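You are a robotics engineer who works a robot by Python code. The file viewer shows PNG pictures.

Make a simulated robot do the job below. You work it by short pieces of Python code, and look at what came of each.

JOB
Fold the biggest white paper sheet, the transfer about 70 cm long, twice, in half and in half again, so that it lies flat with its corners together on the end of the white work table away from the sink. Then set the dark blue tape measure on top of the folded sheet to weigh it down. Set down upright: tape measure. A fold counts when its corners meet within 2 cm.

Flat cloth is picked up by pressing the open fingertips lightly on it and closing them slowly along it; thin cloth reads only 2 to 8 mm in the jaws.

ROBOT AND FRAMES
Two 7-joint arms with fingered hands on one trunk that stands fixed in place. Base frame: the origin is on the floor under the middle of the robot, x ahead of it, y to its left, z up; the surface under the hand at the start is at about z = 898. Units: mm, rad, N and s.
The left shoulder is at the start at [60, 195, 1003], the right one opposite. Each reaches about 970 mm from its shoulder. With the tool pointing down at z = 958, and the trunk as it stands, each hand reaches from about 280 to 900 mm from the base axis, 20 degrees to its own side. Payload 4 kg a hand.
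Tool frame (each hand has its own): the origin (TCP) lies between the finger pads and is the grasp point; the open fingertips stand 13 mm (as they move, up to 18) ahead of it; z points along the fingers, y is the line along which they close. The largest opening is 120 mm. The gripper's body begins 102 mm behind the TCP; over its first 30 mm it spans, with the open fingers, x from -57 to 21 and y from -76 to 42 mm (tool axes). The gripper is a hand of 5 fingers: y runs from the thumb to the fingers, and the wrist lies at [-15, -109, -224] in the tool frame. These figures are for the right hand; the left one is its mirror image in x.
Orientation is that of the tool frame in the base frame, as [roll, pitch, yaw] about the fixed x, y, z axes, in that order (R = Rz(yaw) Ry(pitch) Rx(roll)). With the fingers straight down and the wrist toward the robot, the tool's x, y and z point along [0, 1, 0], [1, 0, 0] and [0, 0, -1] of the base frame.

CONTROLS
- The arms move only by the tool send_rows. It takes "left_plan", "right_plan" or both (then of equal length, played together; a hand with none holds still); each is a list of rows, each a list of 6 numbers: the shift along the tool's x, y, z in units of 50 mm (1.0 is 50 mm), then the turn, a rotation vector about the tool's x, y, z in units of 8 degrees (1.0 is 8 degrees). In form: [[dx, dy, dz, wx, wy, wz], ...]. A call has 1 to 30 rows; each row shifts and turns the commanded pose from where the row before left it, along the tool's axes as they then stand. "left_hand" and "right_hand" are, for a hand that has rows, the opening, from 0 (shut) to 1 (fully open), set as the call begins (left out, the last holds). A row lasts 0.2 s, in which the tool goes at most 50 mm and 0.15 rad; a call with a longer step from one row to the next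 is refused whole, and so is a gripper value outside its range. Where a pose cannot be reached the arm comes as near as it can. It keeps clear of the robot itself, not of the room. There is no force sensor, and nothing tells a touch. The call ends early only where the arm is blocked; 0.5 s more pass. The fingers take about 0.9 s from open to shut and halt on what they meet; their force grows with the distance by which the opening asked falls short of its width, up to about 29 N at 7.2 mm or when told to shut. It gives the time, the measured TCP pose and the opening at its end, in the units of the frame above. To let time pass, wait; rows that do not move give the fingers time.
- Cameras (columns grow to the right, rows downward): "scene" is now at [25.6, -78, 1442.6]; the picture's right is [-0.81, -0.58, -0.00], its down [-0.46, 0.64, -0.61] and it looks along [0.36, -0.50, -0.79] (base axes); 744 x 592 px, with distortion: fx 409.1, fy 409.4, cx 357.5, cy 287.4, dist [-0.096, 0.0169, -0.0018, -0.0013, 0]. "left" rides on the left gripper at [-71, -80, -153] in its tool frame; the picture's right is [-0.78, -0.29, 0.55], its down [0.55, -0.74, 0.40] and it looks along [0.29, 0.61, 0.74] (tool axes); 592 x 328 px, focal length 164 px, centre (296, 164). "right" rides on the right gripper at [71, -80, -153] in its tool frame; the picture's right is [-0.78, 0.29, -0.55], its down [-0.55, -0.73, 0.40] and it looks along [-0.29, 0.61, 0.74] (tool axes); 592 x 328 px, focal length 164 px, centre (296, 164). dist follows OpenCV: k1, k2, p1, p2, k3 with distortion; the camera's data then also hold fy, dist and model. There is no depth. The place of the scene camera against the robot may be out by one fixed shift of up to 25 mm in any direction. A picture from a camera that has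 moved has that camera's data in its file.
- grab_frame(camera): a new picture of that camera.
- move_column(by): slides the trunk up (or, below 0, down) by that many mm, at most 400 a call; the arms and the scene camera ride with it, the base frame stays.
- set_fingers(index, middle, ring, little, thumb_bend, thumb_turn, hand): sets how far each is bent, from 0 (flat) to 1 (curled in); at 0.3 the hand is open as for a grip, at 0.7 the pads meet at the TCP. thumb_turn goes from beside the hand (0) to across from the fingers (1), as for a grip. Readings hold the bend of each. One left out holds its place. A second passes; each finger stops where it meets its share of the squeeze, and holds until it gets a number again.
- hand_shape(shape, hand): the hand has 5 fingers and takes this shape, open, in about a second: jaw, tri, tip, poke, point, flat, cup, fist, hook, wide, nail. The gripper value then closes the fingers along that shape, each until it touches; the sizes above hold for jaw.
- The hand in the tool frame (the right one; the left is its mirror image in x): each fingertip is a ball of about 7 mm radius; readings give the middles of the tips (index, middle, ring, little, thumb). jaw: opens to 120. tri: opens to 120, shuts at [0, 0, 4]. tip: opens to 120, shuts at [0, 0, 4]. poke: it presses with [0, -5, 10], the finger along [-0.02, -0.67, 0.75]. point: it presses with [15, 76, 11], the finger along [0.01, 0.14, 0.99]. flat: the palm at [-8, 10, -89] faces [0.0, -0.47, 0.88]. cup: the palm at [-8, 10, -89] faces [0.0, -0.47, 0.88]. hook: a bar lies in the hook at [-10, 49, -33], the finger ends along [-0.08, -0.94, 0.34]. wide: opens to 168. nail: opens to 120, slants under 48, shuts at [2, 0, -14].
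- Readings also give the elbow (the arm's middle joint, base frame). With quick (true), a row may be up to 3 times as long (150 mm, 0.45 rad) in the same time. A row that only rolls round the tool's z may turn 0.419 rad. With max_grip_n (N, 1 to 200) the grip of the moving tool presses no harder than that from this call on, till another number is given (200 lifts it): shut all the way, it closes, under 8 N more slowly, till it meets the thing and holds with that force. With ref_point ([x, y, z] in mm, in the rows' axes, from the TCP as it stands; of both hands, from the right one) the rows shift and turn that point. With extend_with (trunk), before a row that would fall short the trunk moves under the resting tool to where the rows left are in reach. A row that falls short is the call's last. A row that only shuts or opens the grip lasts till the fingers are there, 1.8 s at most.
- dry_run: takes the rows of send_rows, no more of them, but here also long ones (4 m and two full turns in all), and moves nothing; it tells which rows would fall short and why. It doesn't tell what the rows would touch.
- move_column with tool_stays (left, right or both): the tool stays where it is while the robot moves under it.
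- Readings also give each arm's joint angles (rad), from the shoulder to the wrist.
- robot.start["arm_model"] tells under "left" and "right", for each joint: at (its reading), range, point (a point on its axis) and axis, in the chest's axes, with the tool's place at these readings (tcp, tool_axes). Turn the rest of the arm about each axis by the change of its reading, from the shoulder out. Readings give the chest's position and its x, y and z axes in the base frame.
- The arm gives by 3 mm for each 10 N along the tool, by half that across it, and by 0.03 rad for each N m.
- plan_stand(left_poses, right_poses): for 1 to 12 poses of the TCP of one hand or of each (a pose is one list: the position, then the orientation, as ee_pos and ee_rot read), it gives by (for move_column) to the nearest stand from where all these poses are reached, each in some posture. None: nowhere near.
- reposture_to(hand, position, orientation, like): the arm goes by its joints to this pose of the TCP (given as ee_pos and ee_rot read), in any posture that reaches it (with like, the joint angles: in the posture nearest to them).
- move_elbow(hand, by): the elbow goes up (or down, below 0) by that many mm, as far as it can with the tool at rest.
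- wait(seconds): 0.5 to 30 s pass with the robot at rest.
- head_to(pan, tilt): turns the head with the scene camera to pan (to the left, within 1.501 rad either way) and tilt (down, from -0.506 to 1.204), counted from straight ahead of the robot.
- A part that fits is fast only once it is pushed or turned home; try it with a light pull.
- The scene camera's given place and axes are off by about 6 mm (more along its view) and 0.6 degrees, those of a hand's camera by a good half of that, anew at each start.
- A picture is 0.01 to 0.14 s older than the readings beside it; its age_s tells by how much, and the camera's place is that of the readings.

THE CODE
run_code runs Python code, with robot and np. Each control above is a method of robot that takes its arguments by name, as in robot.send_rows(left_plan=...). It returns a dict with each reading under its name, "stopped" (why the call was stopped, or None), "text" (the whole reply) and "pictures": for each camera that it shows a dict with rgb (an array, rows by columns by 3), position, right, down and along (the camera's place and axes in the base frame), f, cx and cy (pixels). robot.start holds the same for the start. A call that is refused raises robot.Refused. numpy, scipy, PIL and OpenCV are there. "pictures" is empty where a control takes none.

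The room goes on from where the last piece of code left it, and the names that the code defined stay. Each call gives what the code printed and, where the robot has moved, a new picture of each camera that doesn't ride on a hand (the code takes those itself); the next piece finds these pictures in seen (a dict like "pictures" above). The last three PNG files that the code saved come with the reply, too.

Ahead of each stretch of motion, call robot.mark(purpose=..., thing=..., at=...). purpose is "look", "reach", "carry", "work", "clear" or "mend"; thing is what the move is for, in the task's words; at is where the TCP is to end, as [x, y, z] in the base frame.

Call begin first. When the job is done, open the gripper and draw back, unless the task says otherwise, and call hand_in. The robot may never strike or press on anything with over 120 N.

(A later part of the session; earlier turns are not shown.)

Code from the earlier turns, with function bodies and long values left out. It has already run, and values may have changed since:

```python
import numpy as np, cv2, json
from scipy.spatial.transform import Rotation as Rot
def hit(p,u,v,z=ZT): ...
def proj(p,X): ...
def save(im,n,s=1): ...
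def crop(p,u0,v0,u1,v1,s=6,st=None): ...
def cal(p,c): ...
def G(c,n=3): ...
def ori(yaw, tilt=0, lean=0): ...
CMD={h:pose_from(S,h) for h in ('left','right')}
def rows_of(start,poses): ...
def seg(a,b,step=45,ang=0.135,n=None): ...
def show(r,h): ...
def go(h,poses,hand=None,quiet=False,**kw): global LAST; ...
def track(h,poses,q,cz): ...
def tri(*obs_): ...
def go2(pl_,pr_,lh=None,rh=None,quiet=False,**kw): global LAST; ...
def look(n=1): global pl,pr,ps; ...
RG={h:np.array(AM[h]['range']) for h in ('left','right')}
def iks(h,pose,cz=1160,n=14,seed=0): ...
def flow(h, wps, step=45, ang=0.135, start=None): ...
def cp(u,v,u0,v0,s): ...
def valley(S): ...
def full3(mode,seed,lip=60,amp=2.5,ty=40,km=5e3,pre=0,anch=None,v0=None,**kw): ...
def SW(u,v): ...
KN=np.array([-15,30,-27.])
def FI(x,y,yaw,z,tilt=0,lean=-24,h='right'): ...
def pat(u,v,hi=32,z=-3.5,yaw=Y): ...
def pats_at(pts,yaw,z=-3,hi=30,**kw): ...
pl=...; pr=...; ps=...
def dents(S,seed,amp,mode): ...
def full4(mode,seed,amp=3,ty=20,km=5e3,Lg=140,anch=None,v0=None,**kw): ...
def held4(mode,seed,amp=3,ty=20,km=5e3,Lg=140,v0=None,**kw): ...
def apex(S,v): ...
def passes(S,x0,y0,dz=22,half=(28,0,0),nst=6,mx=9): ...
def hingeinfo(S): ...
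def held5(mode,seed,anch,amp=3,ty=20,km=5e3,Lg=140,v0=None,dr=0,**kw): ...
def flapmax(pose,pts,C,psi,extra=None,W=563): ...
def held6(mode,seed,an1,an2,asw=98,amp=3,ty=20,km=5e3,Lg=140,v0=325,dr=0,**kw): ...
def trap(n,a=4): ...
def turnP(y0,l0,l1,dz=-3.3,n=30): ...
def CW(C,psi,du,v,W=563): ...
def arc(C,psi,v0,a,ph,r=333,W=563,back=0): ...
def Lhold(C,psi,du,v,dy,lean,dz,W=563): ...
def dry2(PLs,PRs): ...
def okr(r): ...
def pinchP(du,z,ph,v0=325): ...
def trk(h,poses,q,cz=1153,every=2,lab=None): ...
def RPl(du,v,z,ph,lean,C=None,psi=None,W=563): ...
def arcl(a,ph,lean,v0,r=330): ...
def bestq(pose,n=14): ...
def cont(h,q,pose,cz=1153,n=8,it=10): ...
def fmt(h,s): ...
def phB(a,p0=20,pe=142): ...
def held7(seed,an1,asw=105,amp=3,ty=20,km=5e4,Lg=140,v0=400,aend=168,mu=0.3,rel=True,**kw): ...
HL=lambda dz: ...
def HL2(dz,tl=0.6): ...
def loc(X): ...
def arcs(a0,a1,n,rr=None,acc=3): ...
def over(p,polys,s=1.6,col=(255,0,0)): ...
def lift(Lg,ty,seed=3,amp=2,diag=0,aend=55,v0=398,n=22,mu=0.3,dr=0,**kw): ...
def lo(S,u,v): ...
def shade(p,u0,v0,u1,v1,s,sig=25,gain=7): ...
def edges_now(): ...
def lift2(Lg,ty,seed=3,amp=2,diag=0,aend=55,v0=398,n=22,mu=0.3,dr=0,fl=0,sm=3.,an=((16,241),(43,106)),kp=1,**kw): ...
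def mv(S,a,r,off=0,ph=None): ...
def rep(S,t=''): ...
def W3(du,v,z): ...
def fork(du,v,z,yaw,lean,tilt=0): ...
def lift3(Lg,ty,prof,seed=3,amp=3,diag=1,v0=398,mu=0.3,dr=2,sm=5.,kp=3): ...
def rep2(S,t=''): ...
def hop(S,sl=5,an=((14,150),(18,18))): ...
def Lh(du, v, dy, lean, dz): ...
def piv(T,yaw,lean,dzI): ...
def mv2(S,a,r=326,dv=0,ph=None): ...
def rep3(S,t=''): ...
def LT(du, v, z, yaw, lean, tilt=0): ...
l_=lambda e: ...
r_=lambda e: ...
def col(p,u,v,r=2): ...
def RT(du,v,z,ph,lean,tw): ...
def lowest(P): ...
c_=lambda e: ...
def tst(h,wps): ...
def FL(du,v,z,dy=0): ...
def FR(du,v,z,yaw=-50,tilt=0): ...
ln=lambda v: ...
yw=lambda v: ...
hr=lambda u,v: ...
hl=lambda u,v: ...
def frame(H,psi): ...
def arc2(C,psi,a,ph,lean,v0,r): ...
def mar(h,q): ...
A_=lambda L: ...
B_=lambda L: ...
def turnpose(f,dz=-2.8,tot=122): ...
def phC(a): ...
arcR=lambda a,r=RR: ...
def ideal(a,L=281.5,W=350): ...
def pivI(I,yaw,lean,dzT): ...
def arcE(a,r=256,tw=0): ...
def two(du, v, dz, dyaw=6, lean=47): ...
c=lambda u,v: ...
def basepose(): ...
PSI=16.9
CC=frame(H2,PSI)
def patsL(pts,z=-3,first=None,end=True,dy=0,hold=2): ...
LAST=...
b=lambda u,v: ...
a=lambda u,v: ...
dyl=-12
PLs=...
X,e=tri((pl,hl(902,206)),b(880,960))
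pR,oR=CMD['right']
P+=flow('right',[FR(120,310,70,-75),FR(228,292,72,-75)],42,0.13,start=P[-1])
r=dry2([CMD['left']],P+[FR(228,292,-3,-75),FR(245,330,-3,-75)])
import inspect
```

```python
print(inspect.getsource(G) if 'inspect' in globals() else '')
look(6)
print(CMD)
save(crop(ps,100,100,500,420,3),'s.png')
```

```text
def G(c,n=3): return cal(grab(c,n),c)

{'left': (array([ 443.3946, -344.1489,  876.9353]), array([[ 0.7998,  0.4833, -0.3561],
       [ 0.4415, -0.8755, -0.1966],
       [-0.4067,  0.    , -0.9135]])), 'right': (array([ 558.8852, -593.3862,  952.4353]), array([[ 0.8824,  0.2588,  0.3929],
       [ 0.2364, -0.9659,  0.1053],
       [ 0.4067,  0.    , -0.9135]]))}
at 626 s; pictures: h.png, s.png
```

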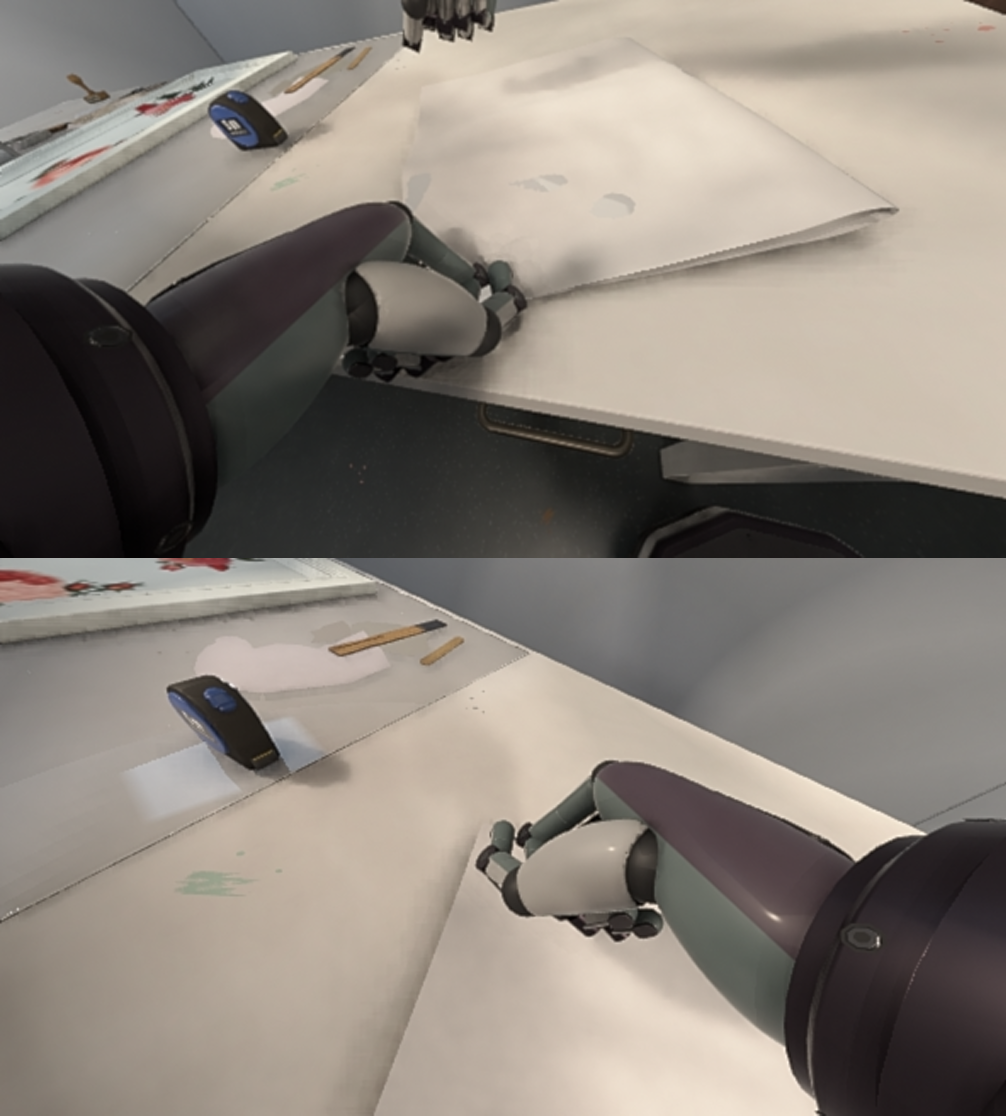

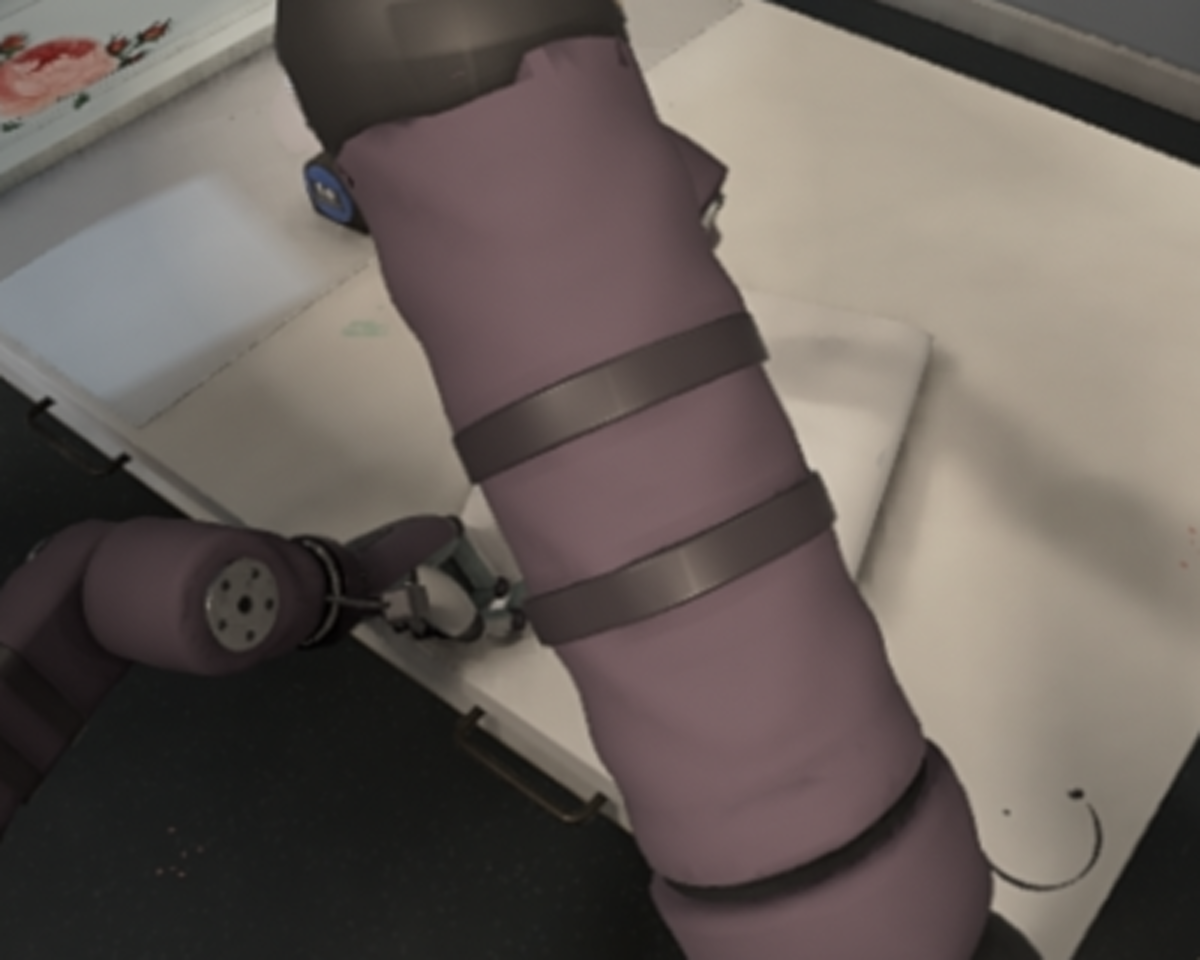

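```python
look(10)
save(crop(pl,220,15,400,115,6,(120,230)),'a.png')
save(crop(pr,230,120,350,260,7,(100,230)),'b.png')
save(np.hstack([crop(pl,110,40,190,100,8),crop(pr,90,62,170,128,8)[:480]]),'c.png')
```

```text
at 626 s; pictures: a.png, b.png, c.png
```

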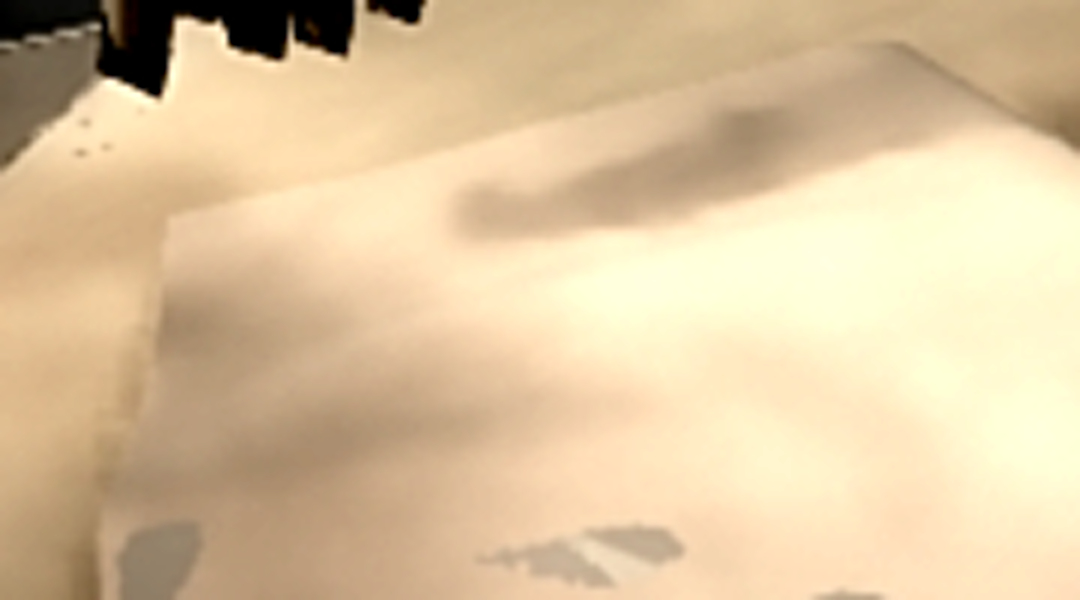

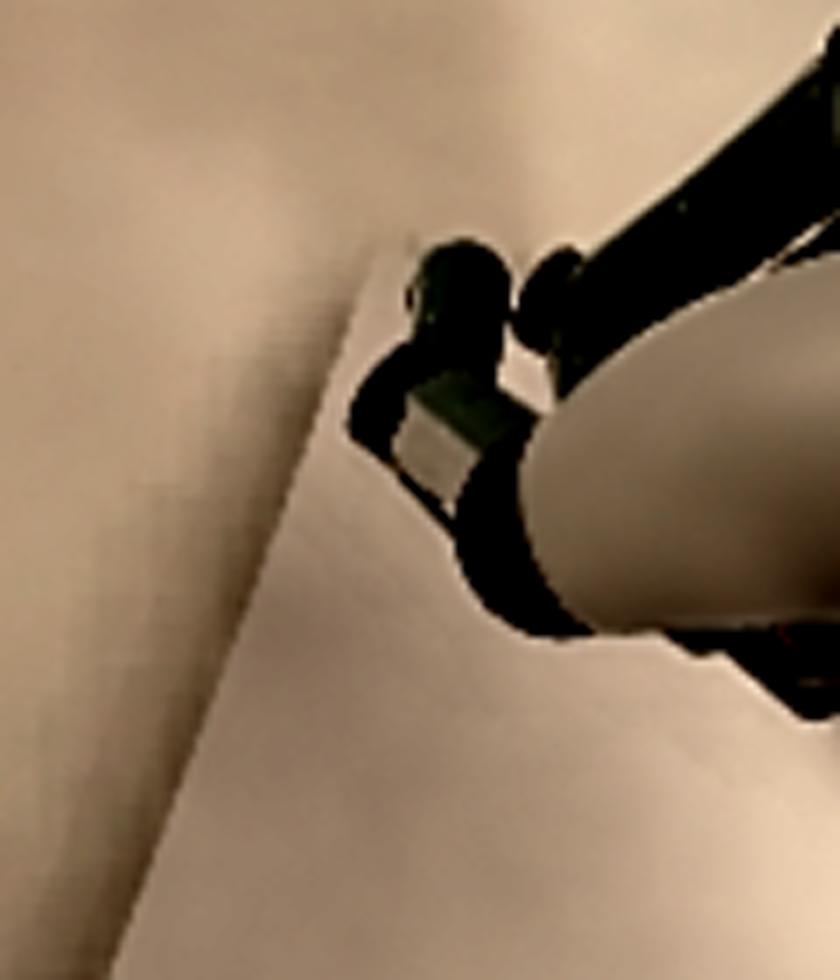

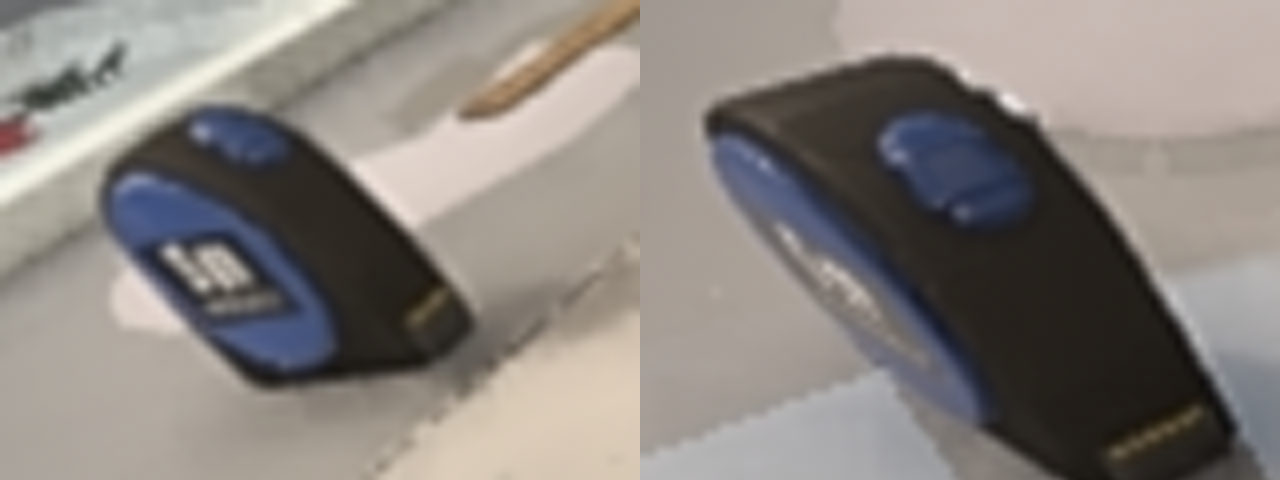

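```python
X,e=tri((pl,cp(165,218,220,15,6)),(pr,cp(385,235,230,120,7))); print('C',X,loc(X),e)
# tape measure features
fe={'button':((238,137),(955-640,168)),'yellowL':((407,320),(1108-640,457)),'yellowR':((447,289),(1205-640,412))}
for k,(a,b) in fe.items():
    print(k,tri((pl,cp(*a,110,40,8)),(pr,cp(*b,90,62,8))))
save(np.hstack([crop(pl,110,40,190,110,9,(0,150)),crop(pr,90,62,180,132,9,(0,150))]),'c.png')
print(pl['position'],pr['position'],ps['position'])
```

```text
C [ 618.9 -665.1  921.8] [290.2418 348.8981  22.8   ] [[1.4, -0.6], [-2.1, -0.2]]
button (array([ 846.1, -596.6,  959.8]), [[1.1, 0.4], [-1.6, -0.9]])
yellowL (array([ 827.5, -586.7,  912.3]), [[1.0, 0.2], [-1.5, -0.6]])
yellowR (array([ 829.2, -606.7,  911.5]), [[1.0, 0.2], [-1.4, -0.6]])
[ 400.0115 -271.3565 1046.7145] [ 542.6601 -515.7297 1120.407 ] [  34.2637  -72.4809 1582.3265]
at 626 s; pictures: c.png
```

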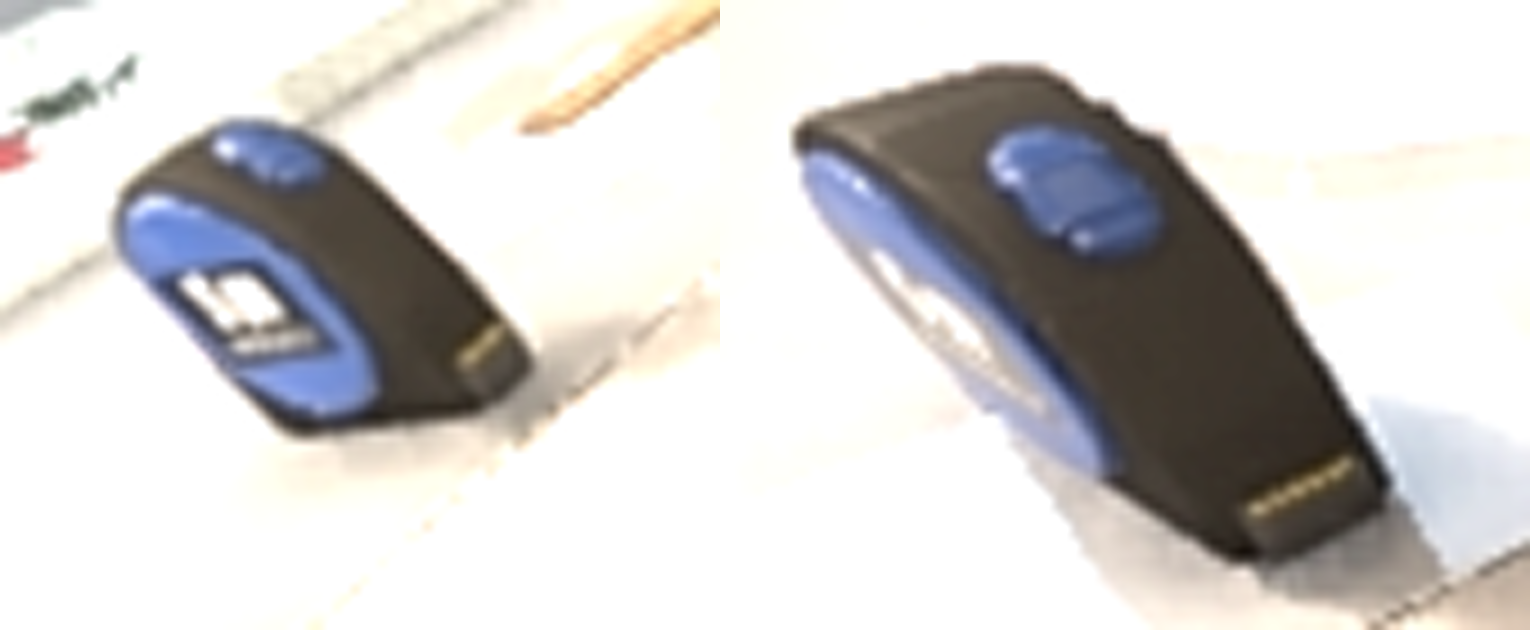

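```python
print(CC,PSI,W3(0,7,0),W3(282,3,0),W3(284,350,0),W3(0,350,0))
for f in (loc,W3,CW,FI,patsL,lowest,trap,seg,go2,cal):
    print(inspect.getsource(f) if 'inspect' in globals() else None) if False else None
import inspect
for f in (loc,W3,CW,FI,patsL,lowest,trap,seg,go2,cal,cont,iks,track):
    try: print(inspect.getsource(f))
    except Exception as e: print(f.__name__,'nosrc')
print(LAST['text'])
```

```text
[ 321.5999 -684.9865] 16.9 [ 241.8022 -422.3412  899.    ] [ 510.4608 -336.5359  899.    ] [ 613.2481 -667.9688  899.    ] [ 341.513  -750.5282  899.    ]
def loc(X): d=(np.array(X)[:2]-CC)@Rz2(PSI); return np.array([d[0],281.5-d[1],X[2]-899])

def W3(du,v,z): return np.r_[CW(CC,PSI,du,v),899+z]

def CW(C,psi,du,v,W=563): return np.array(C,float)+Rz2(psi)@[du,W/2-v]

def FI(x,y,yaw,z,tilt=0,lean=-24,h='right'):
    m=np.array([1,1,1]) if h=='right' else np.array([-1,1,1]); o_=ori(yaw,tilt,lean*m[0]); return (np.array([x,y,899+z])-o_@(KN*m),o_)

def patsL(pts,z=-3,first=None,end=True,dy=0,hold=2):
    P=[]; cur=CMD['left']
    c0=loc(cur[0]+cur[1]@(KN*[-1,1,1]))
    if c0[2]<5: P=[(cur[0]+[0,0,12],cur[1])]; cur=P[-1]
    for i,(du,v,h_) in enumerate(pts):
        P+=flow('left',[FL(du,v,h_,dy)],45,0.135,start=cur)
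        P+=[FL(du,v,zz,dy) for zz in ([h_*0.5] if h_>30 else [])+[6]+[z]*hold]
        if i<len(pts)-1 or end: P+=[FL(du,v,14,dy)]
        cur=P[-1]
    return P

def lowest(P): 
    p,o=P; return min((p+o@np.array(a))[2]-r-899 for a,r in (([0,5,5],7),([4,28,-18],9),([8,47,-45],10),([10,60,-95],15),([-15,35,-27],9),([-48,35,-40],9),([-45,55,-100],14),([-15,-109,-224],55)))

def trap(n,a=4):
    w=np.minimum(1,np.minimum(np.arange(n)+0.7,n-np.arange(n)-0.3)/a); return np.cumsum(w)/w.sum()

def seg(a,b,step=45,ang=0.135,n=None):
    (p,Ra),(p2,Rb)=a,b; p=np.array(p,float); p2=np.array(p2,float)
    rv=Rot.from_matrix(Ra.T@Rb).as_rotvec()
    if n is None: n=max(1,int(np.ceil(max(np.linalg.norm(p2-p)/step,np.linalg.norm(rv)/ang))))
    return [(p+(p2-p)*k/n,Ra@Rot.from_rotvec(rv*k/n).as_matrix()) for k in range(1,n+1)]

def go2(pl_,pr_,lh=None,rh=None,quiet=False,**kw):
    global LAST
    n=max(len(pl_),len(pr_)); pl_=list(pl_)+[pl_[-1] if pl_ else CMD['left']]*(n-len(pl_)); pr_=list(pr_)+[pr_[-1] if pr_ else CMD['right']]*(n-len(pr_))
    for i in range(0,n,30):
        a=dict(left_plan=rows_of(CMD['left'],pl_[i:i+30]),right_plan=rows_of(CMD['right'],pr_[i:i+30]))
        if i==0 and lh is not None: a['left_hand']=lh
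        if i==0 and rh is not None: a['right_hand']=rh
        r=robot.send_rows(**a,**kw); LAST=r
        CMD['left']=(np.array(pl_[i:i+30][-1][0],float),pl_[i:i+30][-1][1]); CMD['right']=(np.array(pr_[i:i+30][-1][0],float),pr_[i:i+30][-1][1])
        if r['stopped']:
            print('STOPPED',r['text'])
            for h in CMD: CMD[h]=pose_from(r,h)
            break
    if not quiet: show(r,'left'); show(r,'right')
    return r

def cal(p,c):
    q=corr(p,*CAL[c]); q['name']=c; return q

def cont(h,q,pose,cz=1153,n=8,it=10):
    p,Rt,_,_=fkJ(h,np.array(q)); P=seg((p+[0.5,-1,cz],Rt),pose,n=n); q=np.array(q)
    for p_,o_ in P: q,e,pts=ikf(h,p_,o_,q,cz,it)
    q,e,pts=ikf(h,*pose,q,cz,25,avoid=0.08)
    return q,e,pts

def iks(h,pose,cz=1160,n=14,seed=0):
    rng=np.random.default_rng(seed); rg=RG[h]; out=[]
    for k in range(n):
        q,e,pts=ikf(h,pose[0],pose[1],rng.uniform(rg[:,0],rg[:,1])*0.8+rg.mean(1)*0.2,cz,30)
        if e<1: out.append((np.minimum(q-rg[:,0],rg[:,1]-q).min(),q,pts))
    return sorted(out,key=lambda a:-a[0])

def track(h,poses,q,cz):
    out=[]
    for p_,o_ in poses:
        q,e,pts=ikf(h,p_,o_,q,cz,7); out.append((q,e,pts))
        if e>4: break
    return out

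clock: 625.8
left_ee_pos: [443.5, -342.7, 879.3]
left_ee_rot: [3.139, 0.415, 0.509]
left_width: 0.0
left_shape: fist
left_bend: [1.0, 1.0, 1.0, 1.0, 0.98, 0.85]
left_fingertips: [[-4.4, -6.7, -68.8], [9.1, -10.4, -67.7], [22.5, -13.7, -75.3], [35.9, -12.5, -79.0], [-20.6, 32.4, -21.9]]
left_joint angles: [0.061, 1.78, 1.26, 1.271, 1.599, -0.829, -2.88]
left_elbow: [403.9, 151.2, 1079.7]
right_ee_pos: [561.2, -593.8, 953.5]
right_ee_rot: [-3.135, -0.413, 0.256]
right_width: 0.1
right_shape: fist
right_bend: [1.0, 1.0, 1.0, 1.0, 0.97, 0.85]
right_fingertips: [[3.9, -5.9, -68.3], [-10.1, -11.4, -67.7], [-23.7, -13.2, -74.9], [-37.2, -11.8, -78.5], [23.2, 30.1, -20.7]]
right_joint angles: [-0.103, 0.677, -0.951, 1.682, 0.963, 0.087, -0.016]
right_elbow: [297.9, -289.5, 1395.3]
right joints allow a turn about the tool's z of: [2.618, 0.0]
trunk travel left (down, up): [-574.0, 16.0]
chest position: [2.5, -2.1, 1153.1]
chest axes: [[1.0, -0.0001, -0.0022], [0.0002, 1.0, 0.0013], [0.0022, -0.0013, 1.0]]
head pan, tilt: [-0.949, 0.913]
at 626 s; pictures: none, as the robot has not moved
```

```python
print(KN)
robot.mark(purpose='work',thing='white paper sheet: press the free corners flat',at=[float(x) for x in FR(232,296,-3,-75)[0]])
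P=[FR(229,293,z,-75) for z in (55,32)]+[FR(230,294,z,-75) for z in (16,6,-2,-2)]
go('right',P)
look(10)
save(crop(pl,220,15,400,115,6,(120,230)),'a.png')
save(crop(pr,180,60,350,260,5,(80,230)),'b.png')
```

```text
[-15.  30. -27.]
right t 627.6 pos [562.9, -595.8, 880.7] cmd [ 561.4 -594.7  878.4] rot err [ 0.03 -0.57  0.15] w 0.1 stopped None
  bend [1.0, 1.0, 1.0, 1.0, 0.97, 0.85] q [0.222, 0.682, -0.552, 1.656, 0.925, -0.117, -0.112] elbow [297.7, -349.1, 1367.2] chest z 1153.1
  tips [[(538.6), (-596.2), (944.9)], [(525.0), (-594.2), (938.8)], [(509.7), (-596.4), (940.0)], [(496.7), (-601.3), (937.9)], [(583.3), (-621.6), (908.9)]]
at 628 s; pictures: scene, h.png, a.png, b.png
```

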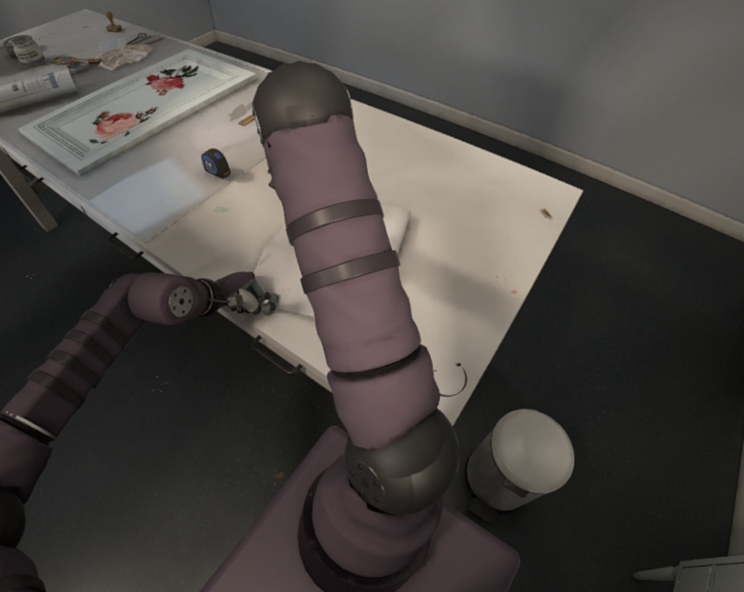

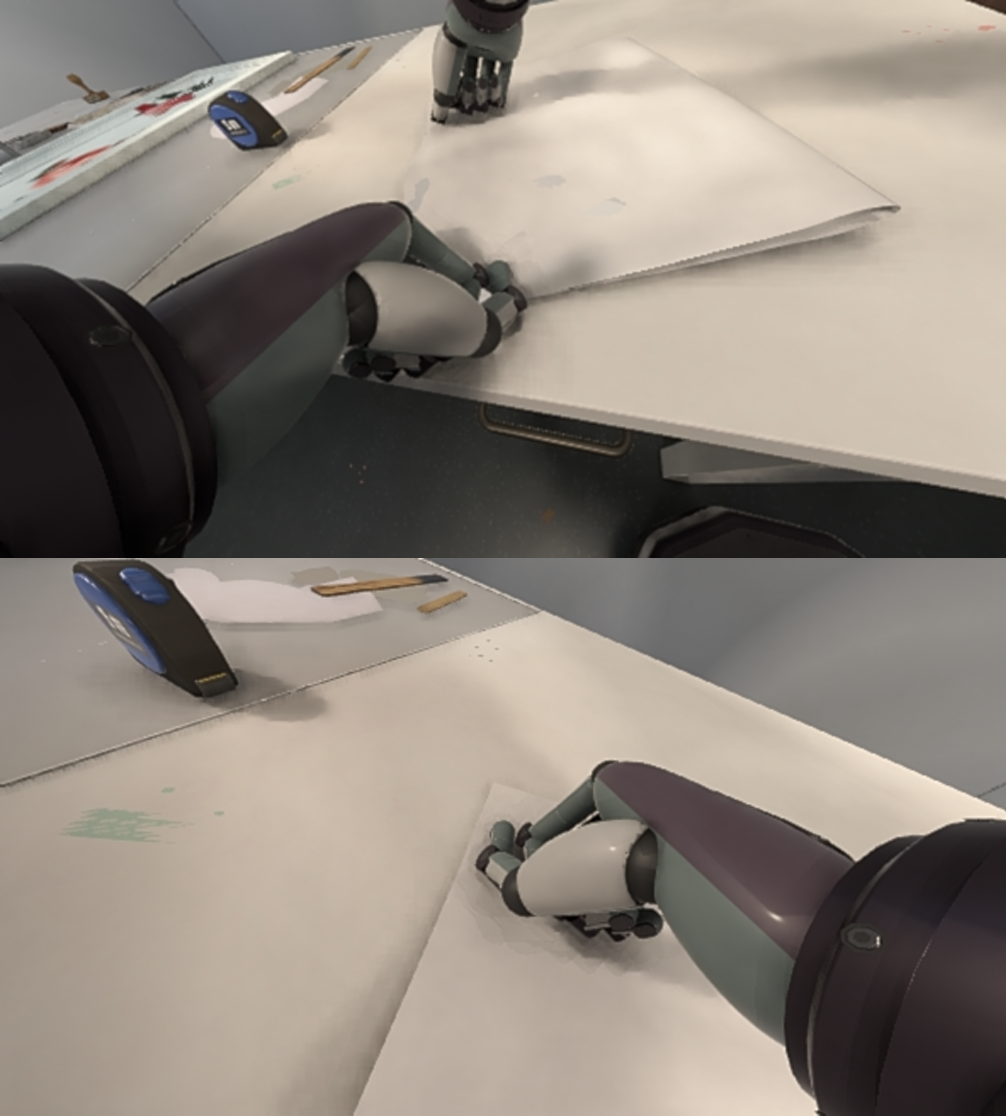

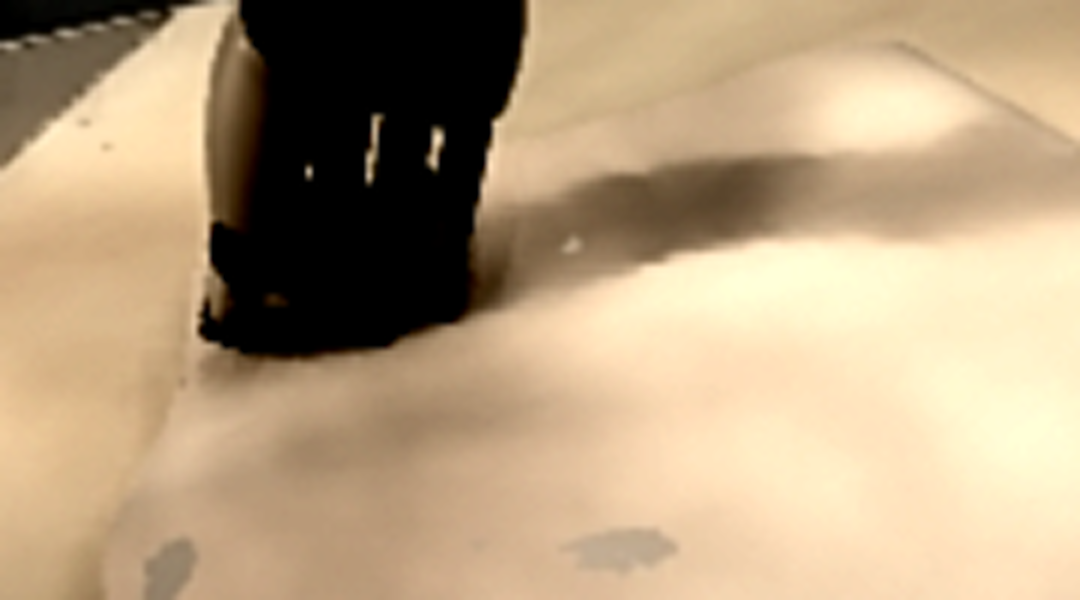

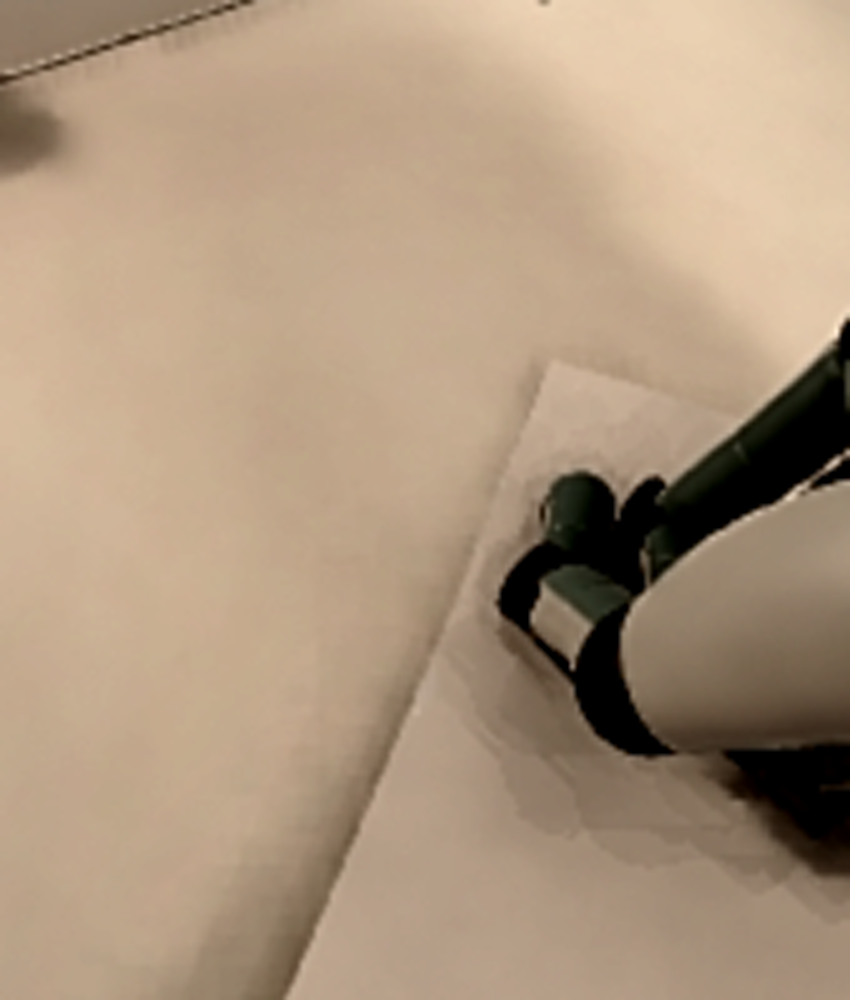

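```python
pr=G('right',16)
save(crop(pr,260,110,340,180,12,(150,215)),'a.png')
uv=cp(553,361,180,60,5)
for z in (0,5,10,15,20): print(z,loc(hit(pr,*uv,899+z)))
for uvp in [(500,478),(420,700),(285,995),(735,412)]:
    print(uvp,[loc(hit(pr,*cp(*uvp,180,60,5),899+z)).round(0) for z in (3,10,20)])
print(proj(pl,W3(285,350,8)))
save(crop(pr,40,0,160,90,9,(0,170)),'b.png')
```

```text
0 [286.2101 348.2045   0.    ]
5 [285.4212 342.7121   5.    ]
10 [284.6323 337.2198  10.    ]
15 [283.8434 331.7275  15.    ]
20 [283.0545 326.2352  20.    ]
(500, 478) [array([286., 302.,   3.]), array([285., 297.,  10.]), array([283., 289.,  20.])]
(420, 700) [array([282., 246.,   3.]), array([281., 243.,  10.]), array([280., 239.,  20.])]
(285, 995) [array([283., 196.,   3.]), array([282., 195.,  10.]), array([280., 194.,  20.])]
(735, 412) [array([236., 349.,   3.]), array([238., 341.,  10.]), array([239., 330.,  20.])]
[[253.1918  56.565 ]]
at 628 s; pictures: a.png, b.png
```

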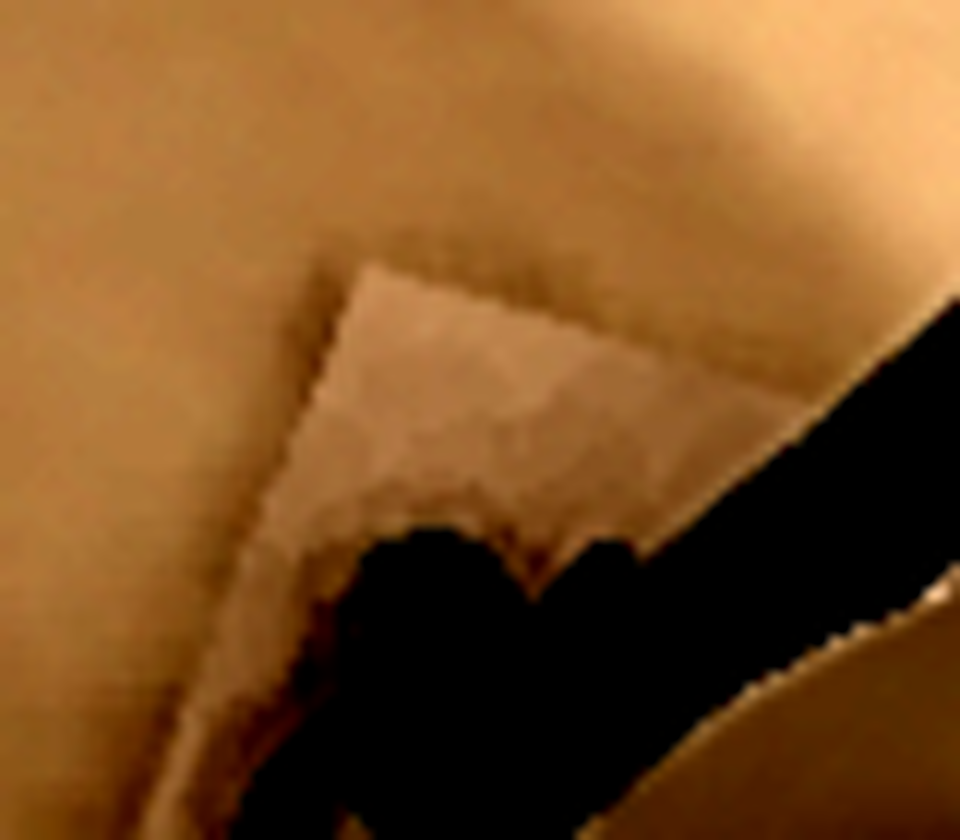

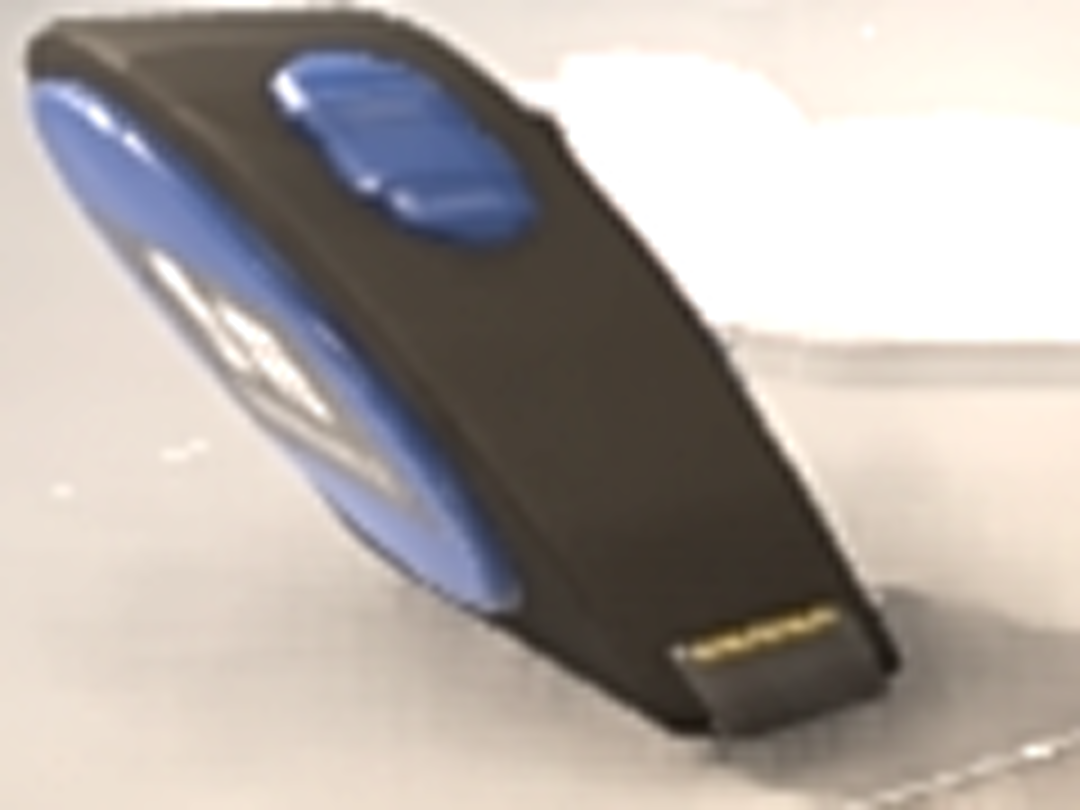

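```python
pl=G('left',12); ps=G('scene',8)
save(np.hstack([crop(pl,110,40,190,110,9,(0,150)),crop(ps,190,135,250,205,9,(0,150))]),'c.png')
c9=lambda u,v: cp(u,v,40,0,9)
l9=lambda u,v: cp(u,v,110,40,9)
for k,a,b in [('yL',(458,360),(695,655)),('yR',(503,325),(835,615)),('btn',(268,155),(405,145)),('label',(245,310),(250,340))]:
    print(k,tri((pl,l9(*a)),(pr,c9(*b))))
for z in (901,904,907):
    print(z,'FL',hit(pr,*c9(675,735),z).round(0),'FR',hit(pr,*c9(900,668),z).round(0),'side',hit(pr,*c9(500,622),z).round(0),hit(pr,*c9(350,530),z).round(0),'| L',hit(pl,*l9(295,435),z).round(0),hit(pl,*l9(480,408),z).round(0),hit(pl,*l9(532,372),z).round(0))
```

```text
yL (array([ 829.9, -587.9,  910.9]), [[0.9, 0.5], [-1.7, -1.4]])
yR (array([ 829.3, -605.7,  911.4]), [[0.7, 0.4], [-1.2, -1.0]])
btn (array([ 848.1, -596.8,  959.3]), [[0.6, 0.5], [-1.3, -1.4]])
label (array([ 871.2, -576.9,  934.2]), [[0.1, 0.0], [-0.1, -0.1]])
901 FL [ 828. -581.  901.] FR [ 830. -611.  901.] side [ 867. -580.  901.] [ 900. -578.  901.] | L [ 898. -579.  901.] [ 833. -584.  901.] [ 829. -602.  901.]
904 FL [ 822. -579.  904.] FR [ 824. -609.  904.] side [ 860. -578.  904.] [ 893. -577.  904.] | L [ 888. -572.  904.] [ 824. -578.  904.] [ 820. -595.  904.]
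907 FL [ 817. -578.  907.] FR [ 818. -607.  907.] side [ 854. -577.  907.] [ 886. -575.  907.] | L [ 877. -566.  907.] [ 815. -571.  907.] [ 811. -589.  907.]
at 628 s; pictures: c.png
```

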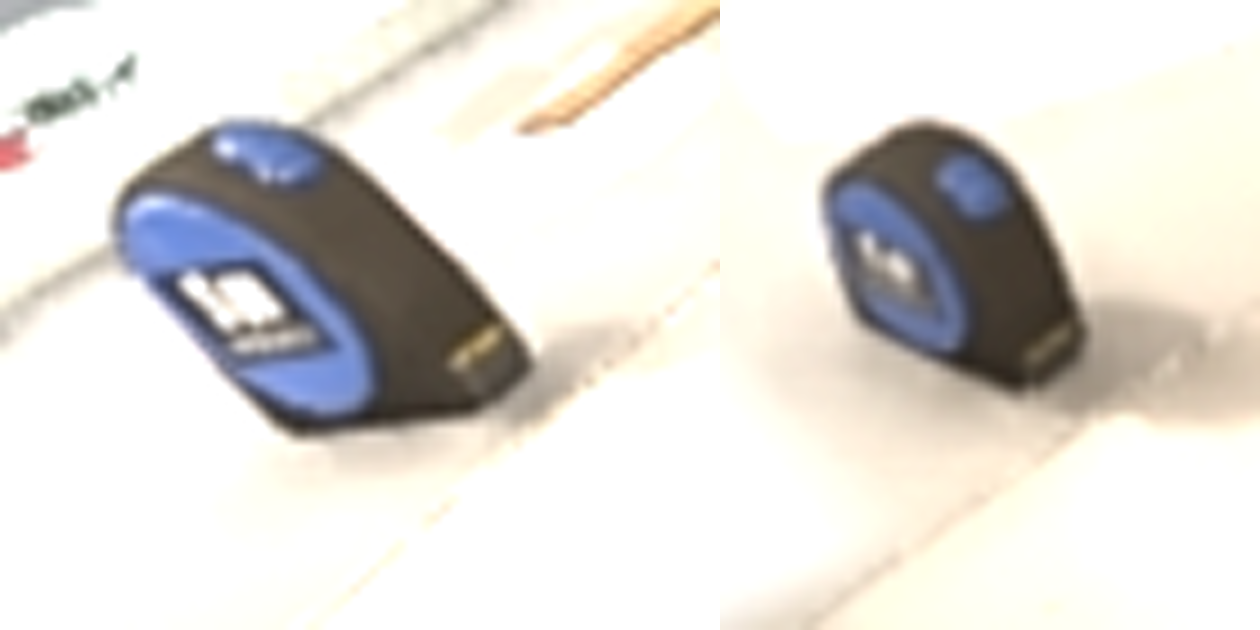

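```python
q0=np.array(LAST['right_joint angles'])
TM=np.array([869,-595,940.])
print(RG['right'])
for lean in (-30,-40,-45,-50,-55,-60):
  for tilt in (0,8):
    o=ori(-87.5,tilt,lean)
    q,e,pts=cont('right',q0,(TM,o),n=12)
    m=np.minimum(q-RG['right'][:,0],RG['right'][:,1]-q)
    print(lean,tilt,round(float(e),1),q.round(2),'margin',m.min().round(2))
for lean in (-40,-45,-50,-55):
    o=ori(-87.5,0,lean); pre=(TM-o[:,2]*85+[0,0,15],o)
    print(lean,tst('right',[(CMD['right'][0]+[0,0,60],CMD['right'][1]),pre,(TM,o),(TM+[0,0,50],o)])[:400])
```

```text
[[-2.2515  2.2515]
 [-1.4661  2.0595]
 [-2.5656  2.5656]
 [ 0.0349  2.5656]
 [-2.8623  2.8623]
 [-2.0071  2.0071]
 [-3.002   3.002 ]]
-30 0 30.9 [ 0.48  1.37  0.49  0.42 -1.57  0.83  1.88] margin 0.38
-30 8 20.0 [ 0.43  1.34  0.23  0.52 -1.58  0.76  2.07] margin 0.48
-40 0 0.0 [ 0.29  1.42 -0.53  0.36 -0.52  0.51  1.88] margin 0.33
-40 8 0.0 [ 0.27  1.63 -1.75  0.21  0.68  0.55  1.76] margin 0.18
-45 0 0.0 [ 0.24  1.59 -1.61  0.28  0.81  0.5   1.63] margin 0.24
-45 8 0.0 [ 0.18  1.68 -1.84  0.41  0.91  0.41  1.67] margin 0.38
-50 0 0.0 [ 0.17  1.61 -1.63  0.44  0.97  0.37  1.54] margin 0.4
-50 8 0.0 [ 0.14  1.71 -1.86  0.51  1.04  0.3   1.62] margin 0.35
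-55 0 0.0 [ 0.14  1.62 -1.62  0.52  1.09  0.26  1.46] margin 0.44
-55 8 0.0 [ 0.34  1.24 -0.42  0.56  1.8  -0.25 -0.56] margin 0.52
-60 0 0.0 [ 0.4   1.22 -0.33  0.57  1.86 -0.17 -0.56] margin 0.54
-60 8 0.0 [ 0.37  1.23 -0.22  0.61  1.23 -0.32 -0.11] margin 0.57
-40 every row is in reach
-45 every row is in reach
-50 every row is in reach
-55 every row is in reach
at 628 s; pictures: scene
```

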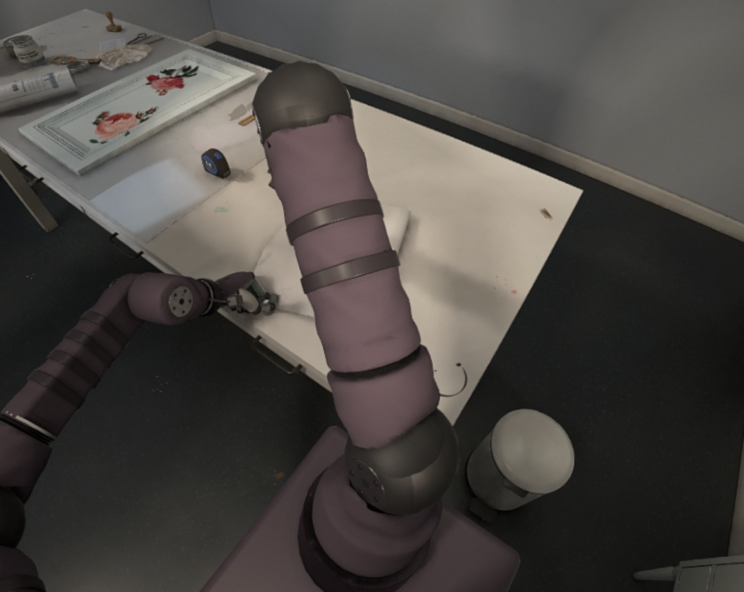

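```python
oT=ori(-87.5,0,-45); pre=(TM-oT[:,2]*85+[0,0,12],oT)
robot.mark(purpose='reach',thing='dark blue tape measure',at=[float(x) for x in TM])
p0,o0=CMD['right']
P=[(p0+[0,0,10],o0),(p0+[0,0,32],o0),(p0+[3,0,62],o0)]
P+=flow('right',[(p0+[45,0,105],ori(-77,0,-28)),(pre[0]+[-40,0,6],ori(-86,0,-43))],42,0.12,start=P[-1])
P+=[(pre[0]+[-12,0,2],ori(-87.3,0,-44.7)),pre]
print(len(P),tst('right',P))
r=robot.dry_run(right_plan=rows_of(CMD['right'],P))
if okr(r):
    go('right',P)
    LAST=robot.hand_shape(shape='tri',hand='right'); show(LAST,'right'); show(LAST,'left'); print(LAST['right_fingertips'])
    look(8)
```

```text
11 every row is in reach
right t 630.4 pos [812.3, -597.6, 1010.5] cmd [ 809.  -597.6 1012.1] rot err [ 0.14 -0.31  0.07] w 0.1 stopped None
  bend [1.0, 1.0, 1.0, 1.0, 0.97, 0.85] q [-0.077, 1.335, -1.4, 0.878, 0.997, 0.38, 1.063] elbow [405.9, -231.2, 1219.1] chest z 1151.3
  tips [[(766.8), (-593.9), (1061.8)], [(757.1), (-588.8), (1051.6)], [(742.3), (-587.6), (1047.1)], [(730.2), (-589.5), (1040.2)], [(815.6), (-627.7), (1041.5)]]
right t 631.3 pos [812.3, -597.8, 1010.3] cmd [ 809.  -597.6 1012.1] rot err [ 0.07 -0.31  0.03] w 112.4 stopped None
  bend [0.34, 0.33, 0.95, 0.96, 0.32, 0.96] q [-0.075, 1.335, -1.4, 0.878, 0.998, 0.379, 1.063] elbow [407.2, -229.8, 1216.8] chest z 1151.3
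  tips [[(826.2), (-658.1), (1014.1)], [(812.5), (-661.0), (1000.6)], [(747.8), (-589.8), (1041.0)], [(733.4), (-590.8), (1037.2)], [(812.9), (-533.8), (1009.9)]]
left t 631.3 pos [443.5, -342.9, 879.1] cmd [ 443.4 -344.1  876.9] rot err [-0.24  0.28 -0.08] w 0.0 stopped None
  bend [1.0, 1.0, 1.0, 1.0, 0.97, 0.85] q [0.059, 1.777, 1.26, 1.272, 1.599, -0.831, -2.876] elbow [403.9, 151.2, 1079.7] chest z 1151.3
  tips [[(460.8), (-325.4), (943.8)], [(469.3), (-315.6), (937.9)], [(482.6), (-306.9), (938.0)], [(493.8), (-300.4), (936.9)], [(448.7), (-375.0), (909.1)]]
[[10.7, 60.8, 5.1], [-8.6, 63.2, 5.0], [-24.0, -10.9, -66.9], [-36.9, -10.5, -74.3], [2.1, -63.9, 2.7]]
at 631 s; pictures: scene, h.png
```

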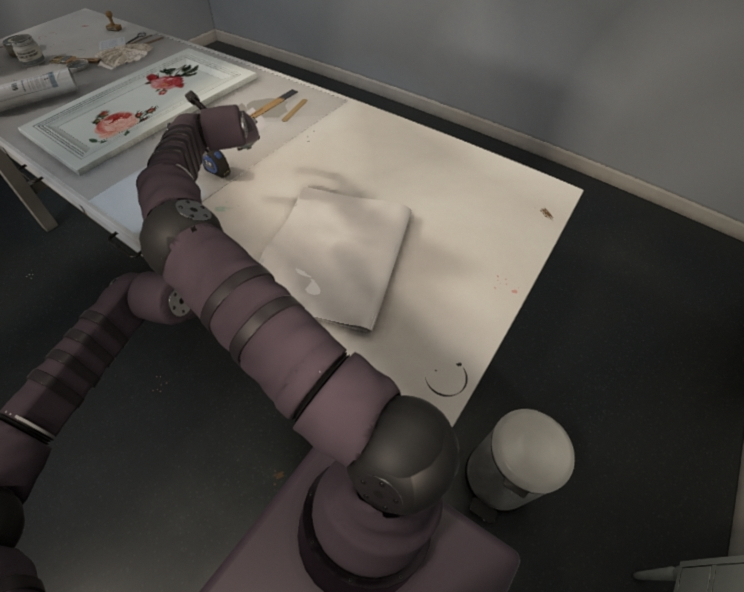

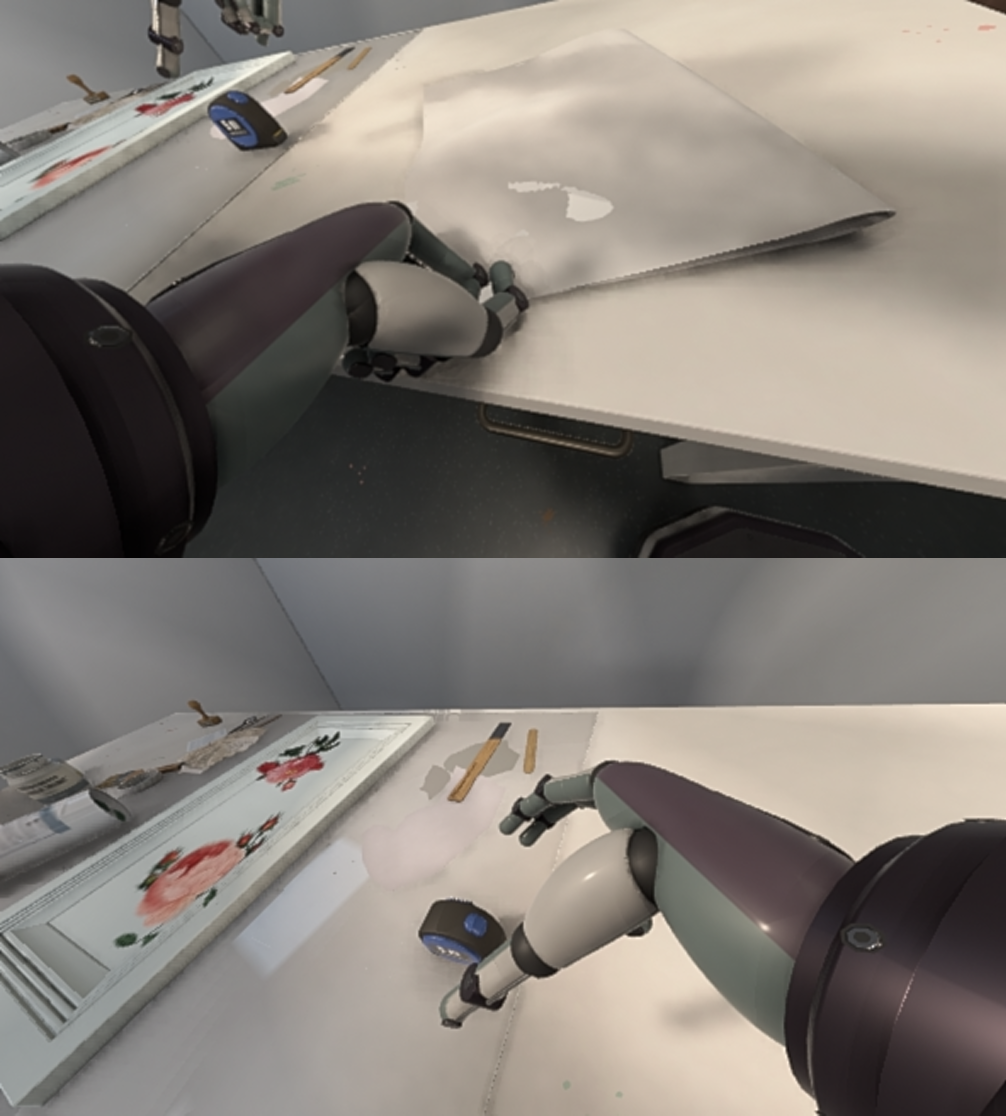

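```python
save(crop(ps,250,170,430,345,6,(90,210)),'s.png')
def tmmodel(c=(870,-595,934),yaw=2.5,R_=34,t=17):
    Rz=Rot.from_euler('z',yaw,degrees=True).as_matrix(); L=[]
    for s in (-t,t):
        L.append([np.array(c)+Rz@[R_*np.cos(a),s,R_*np.sin(a)] for a in np.linspace(0,2*np.pi,40)])
    return L
def drawm(p,u0,v0,u1,v1,s):
    im=crop(p,u0,v0,u1,v1,s,(0,200)).copy()
    for L in tmmodel():
        uv=(proj(p,np.array(L))-[u0,v0]+0.5)*s
        cv2.polylines(im,[uv.astype(np.int32)],False,(0,255,0),1)
    return im
save(np.hstack([drawm(pr,230,185,320,255,8),drawm(pl,110,40,190,110,8)]),'c.png')
save(crop(pl,220,5,400,115,6,(120,230)),'a.png')
print(tri((pl,cp(268,155,110,40,9)),(pr,hr(476,925))))
```

```text
(array([ 838.7, -592.6,  962.3]), [[0.8, -0.4], [-1.2, 0.9]])
at 631 s; pictures: s.png, c.png, a.png
```

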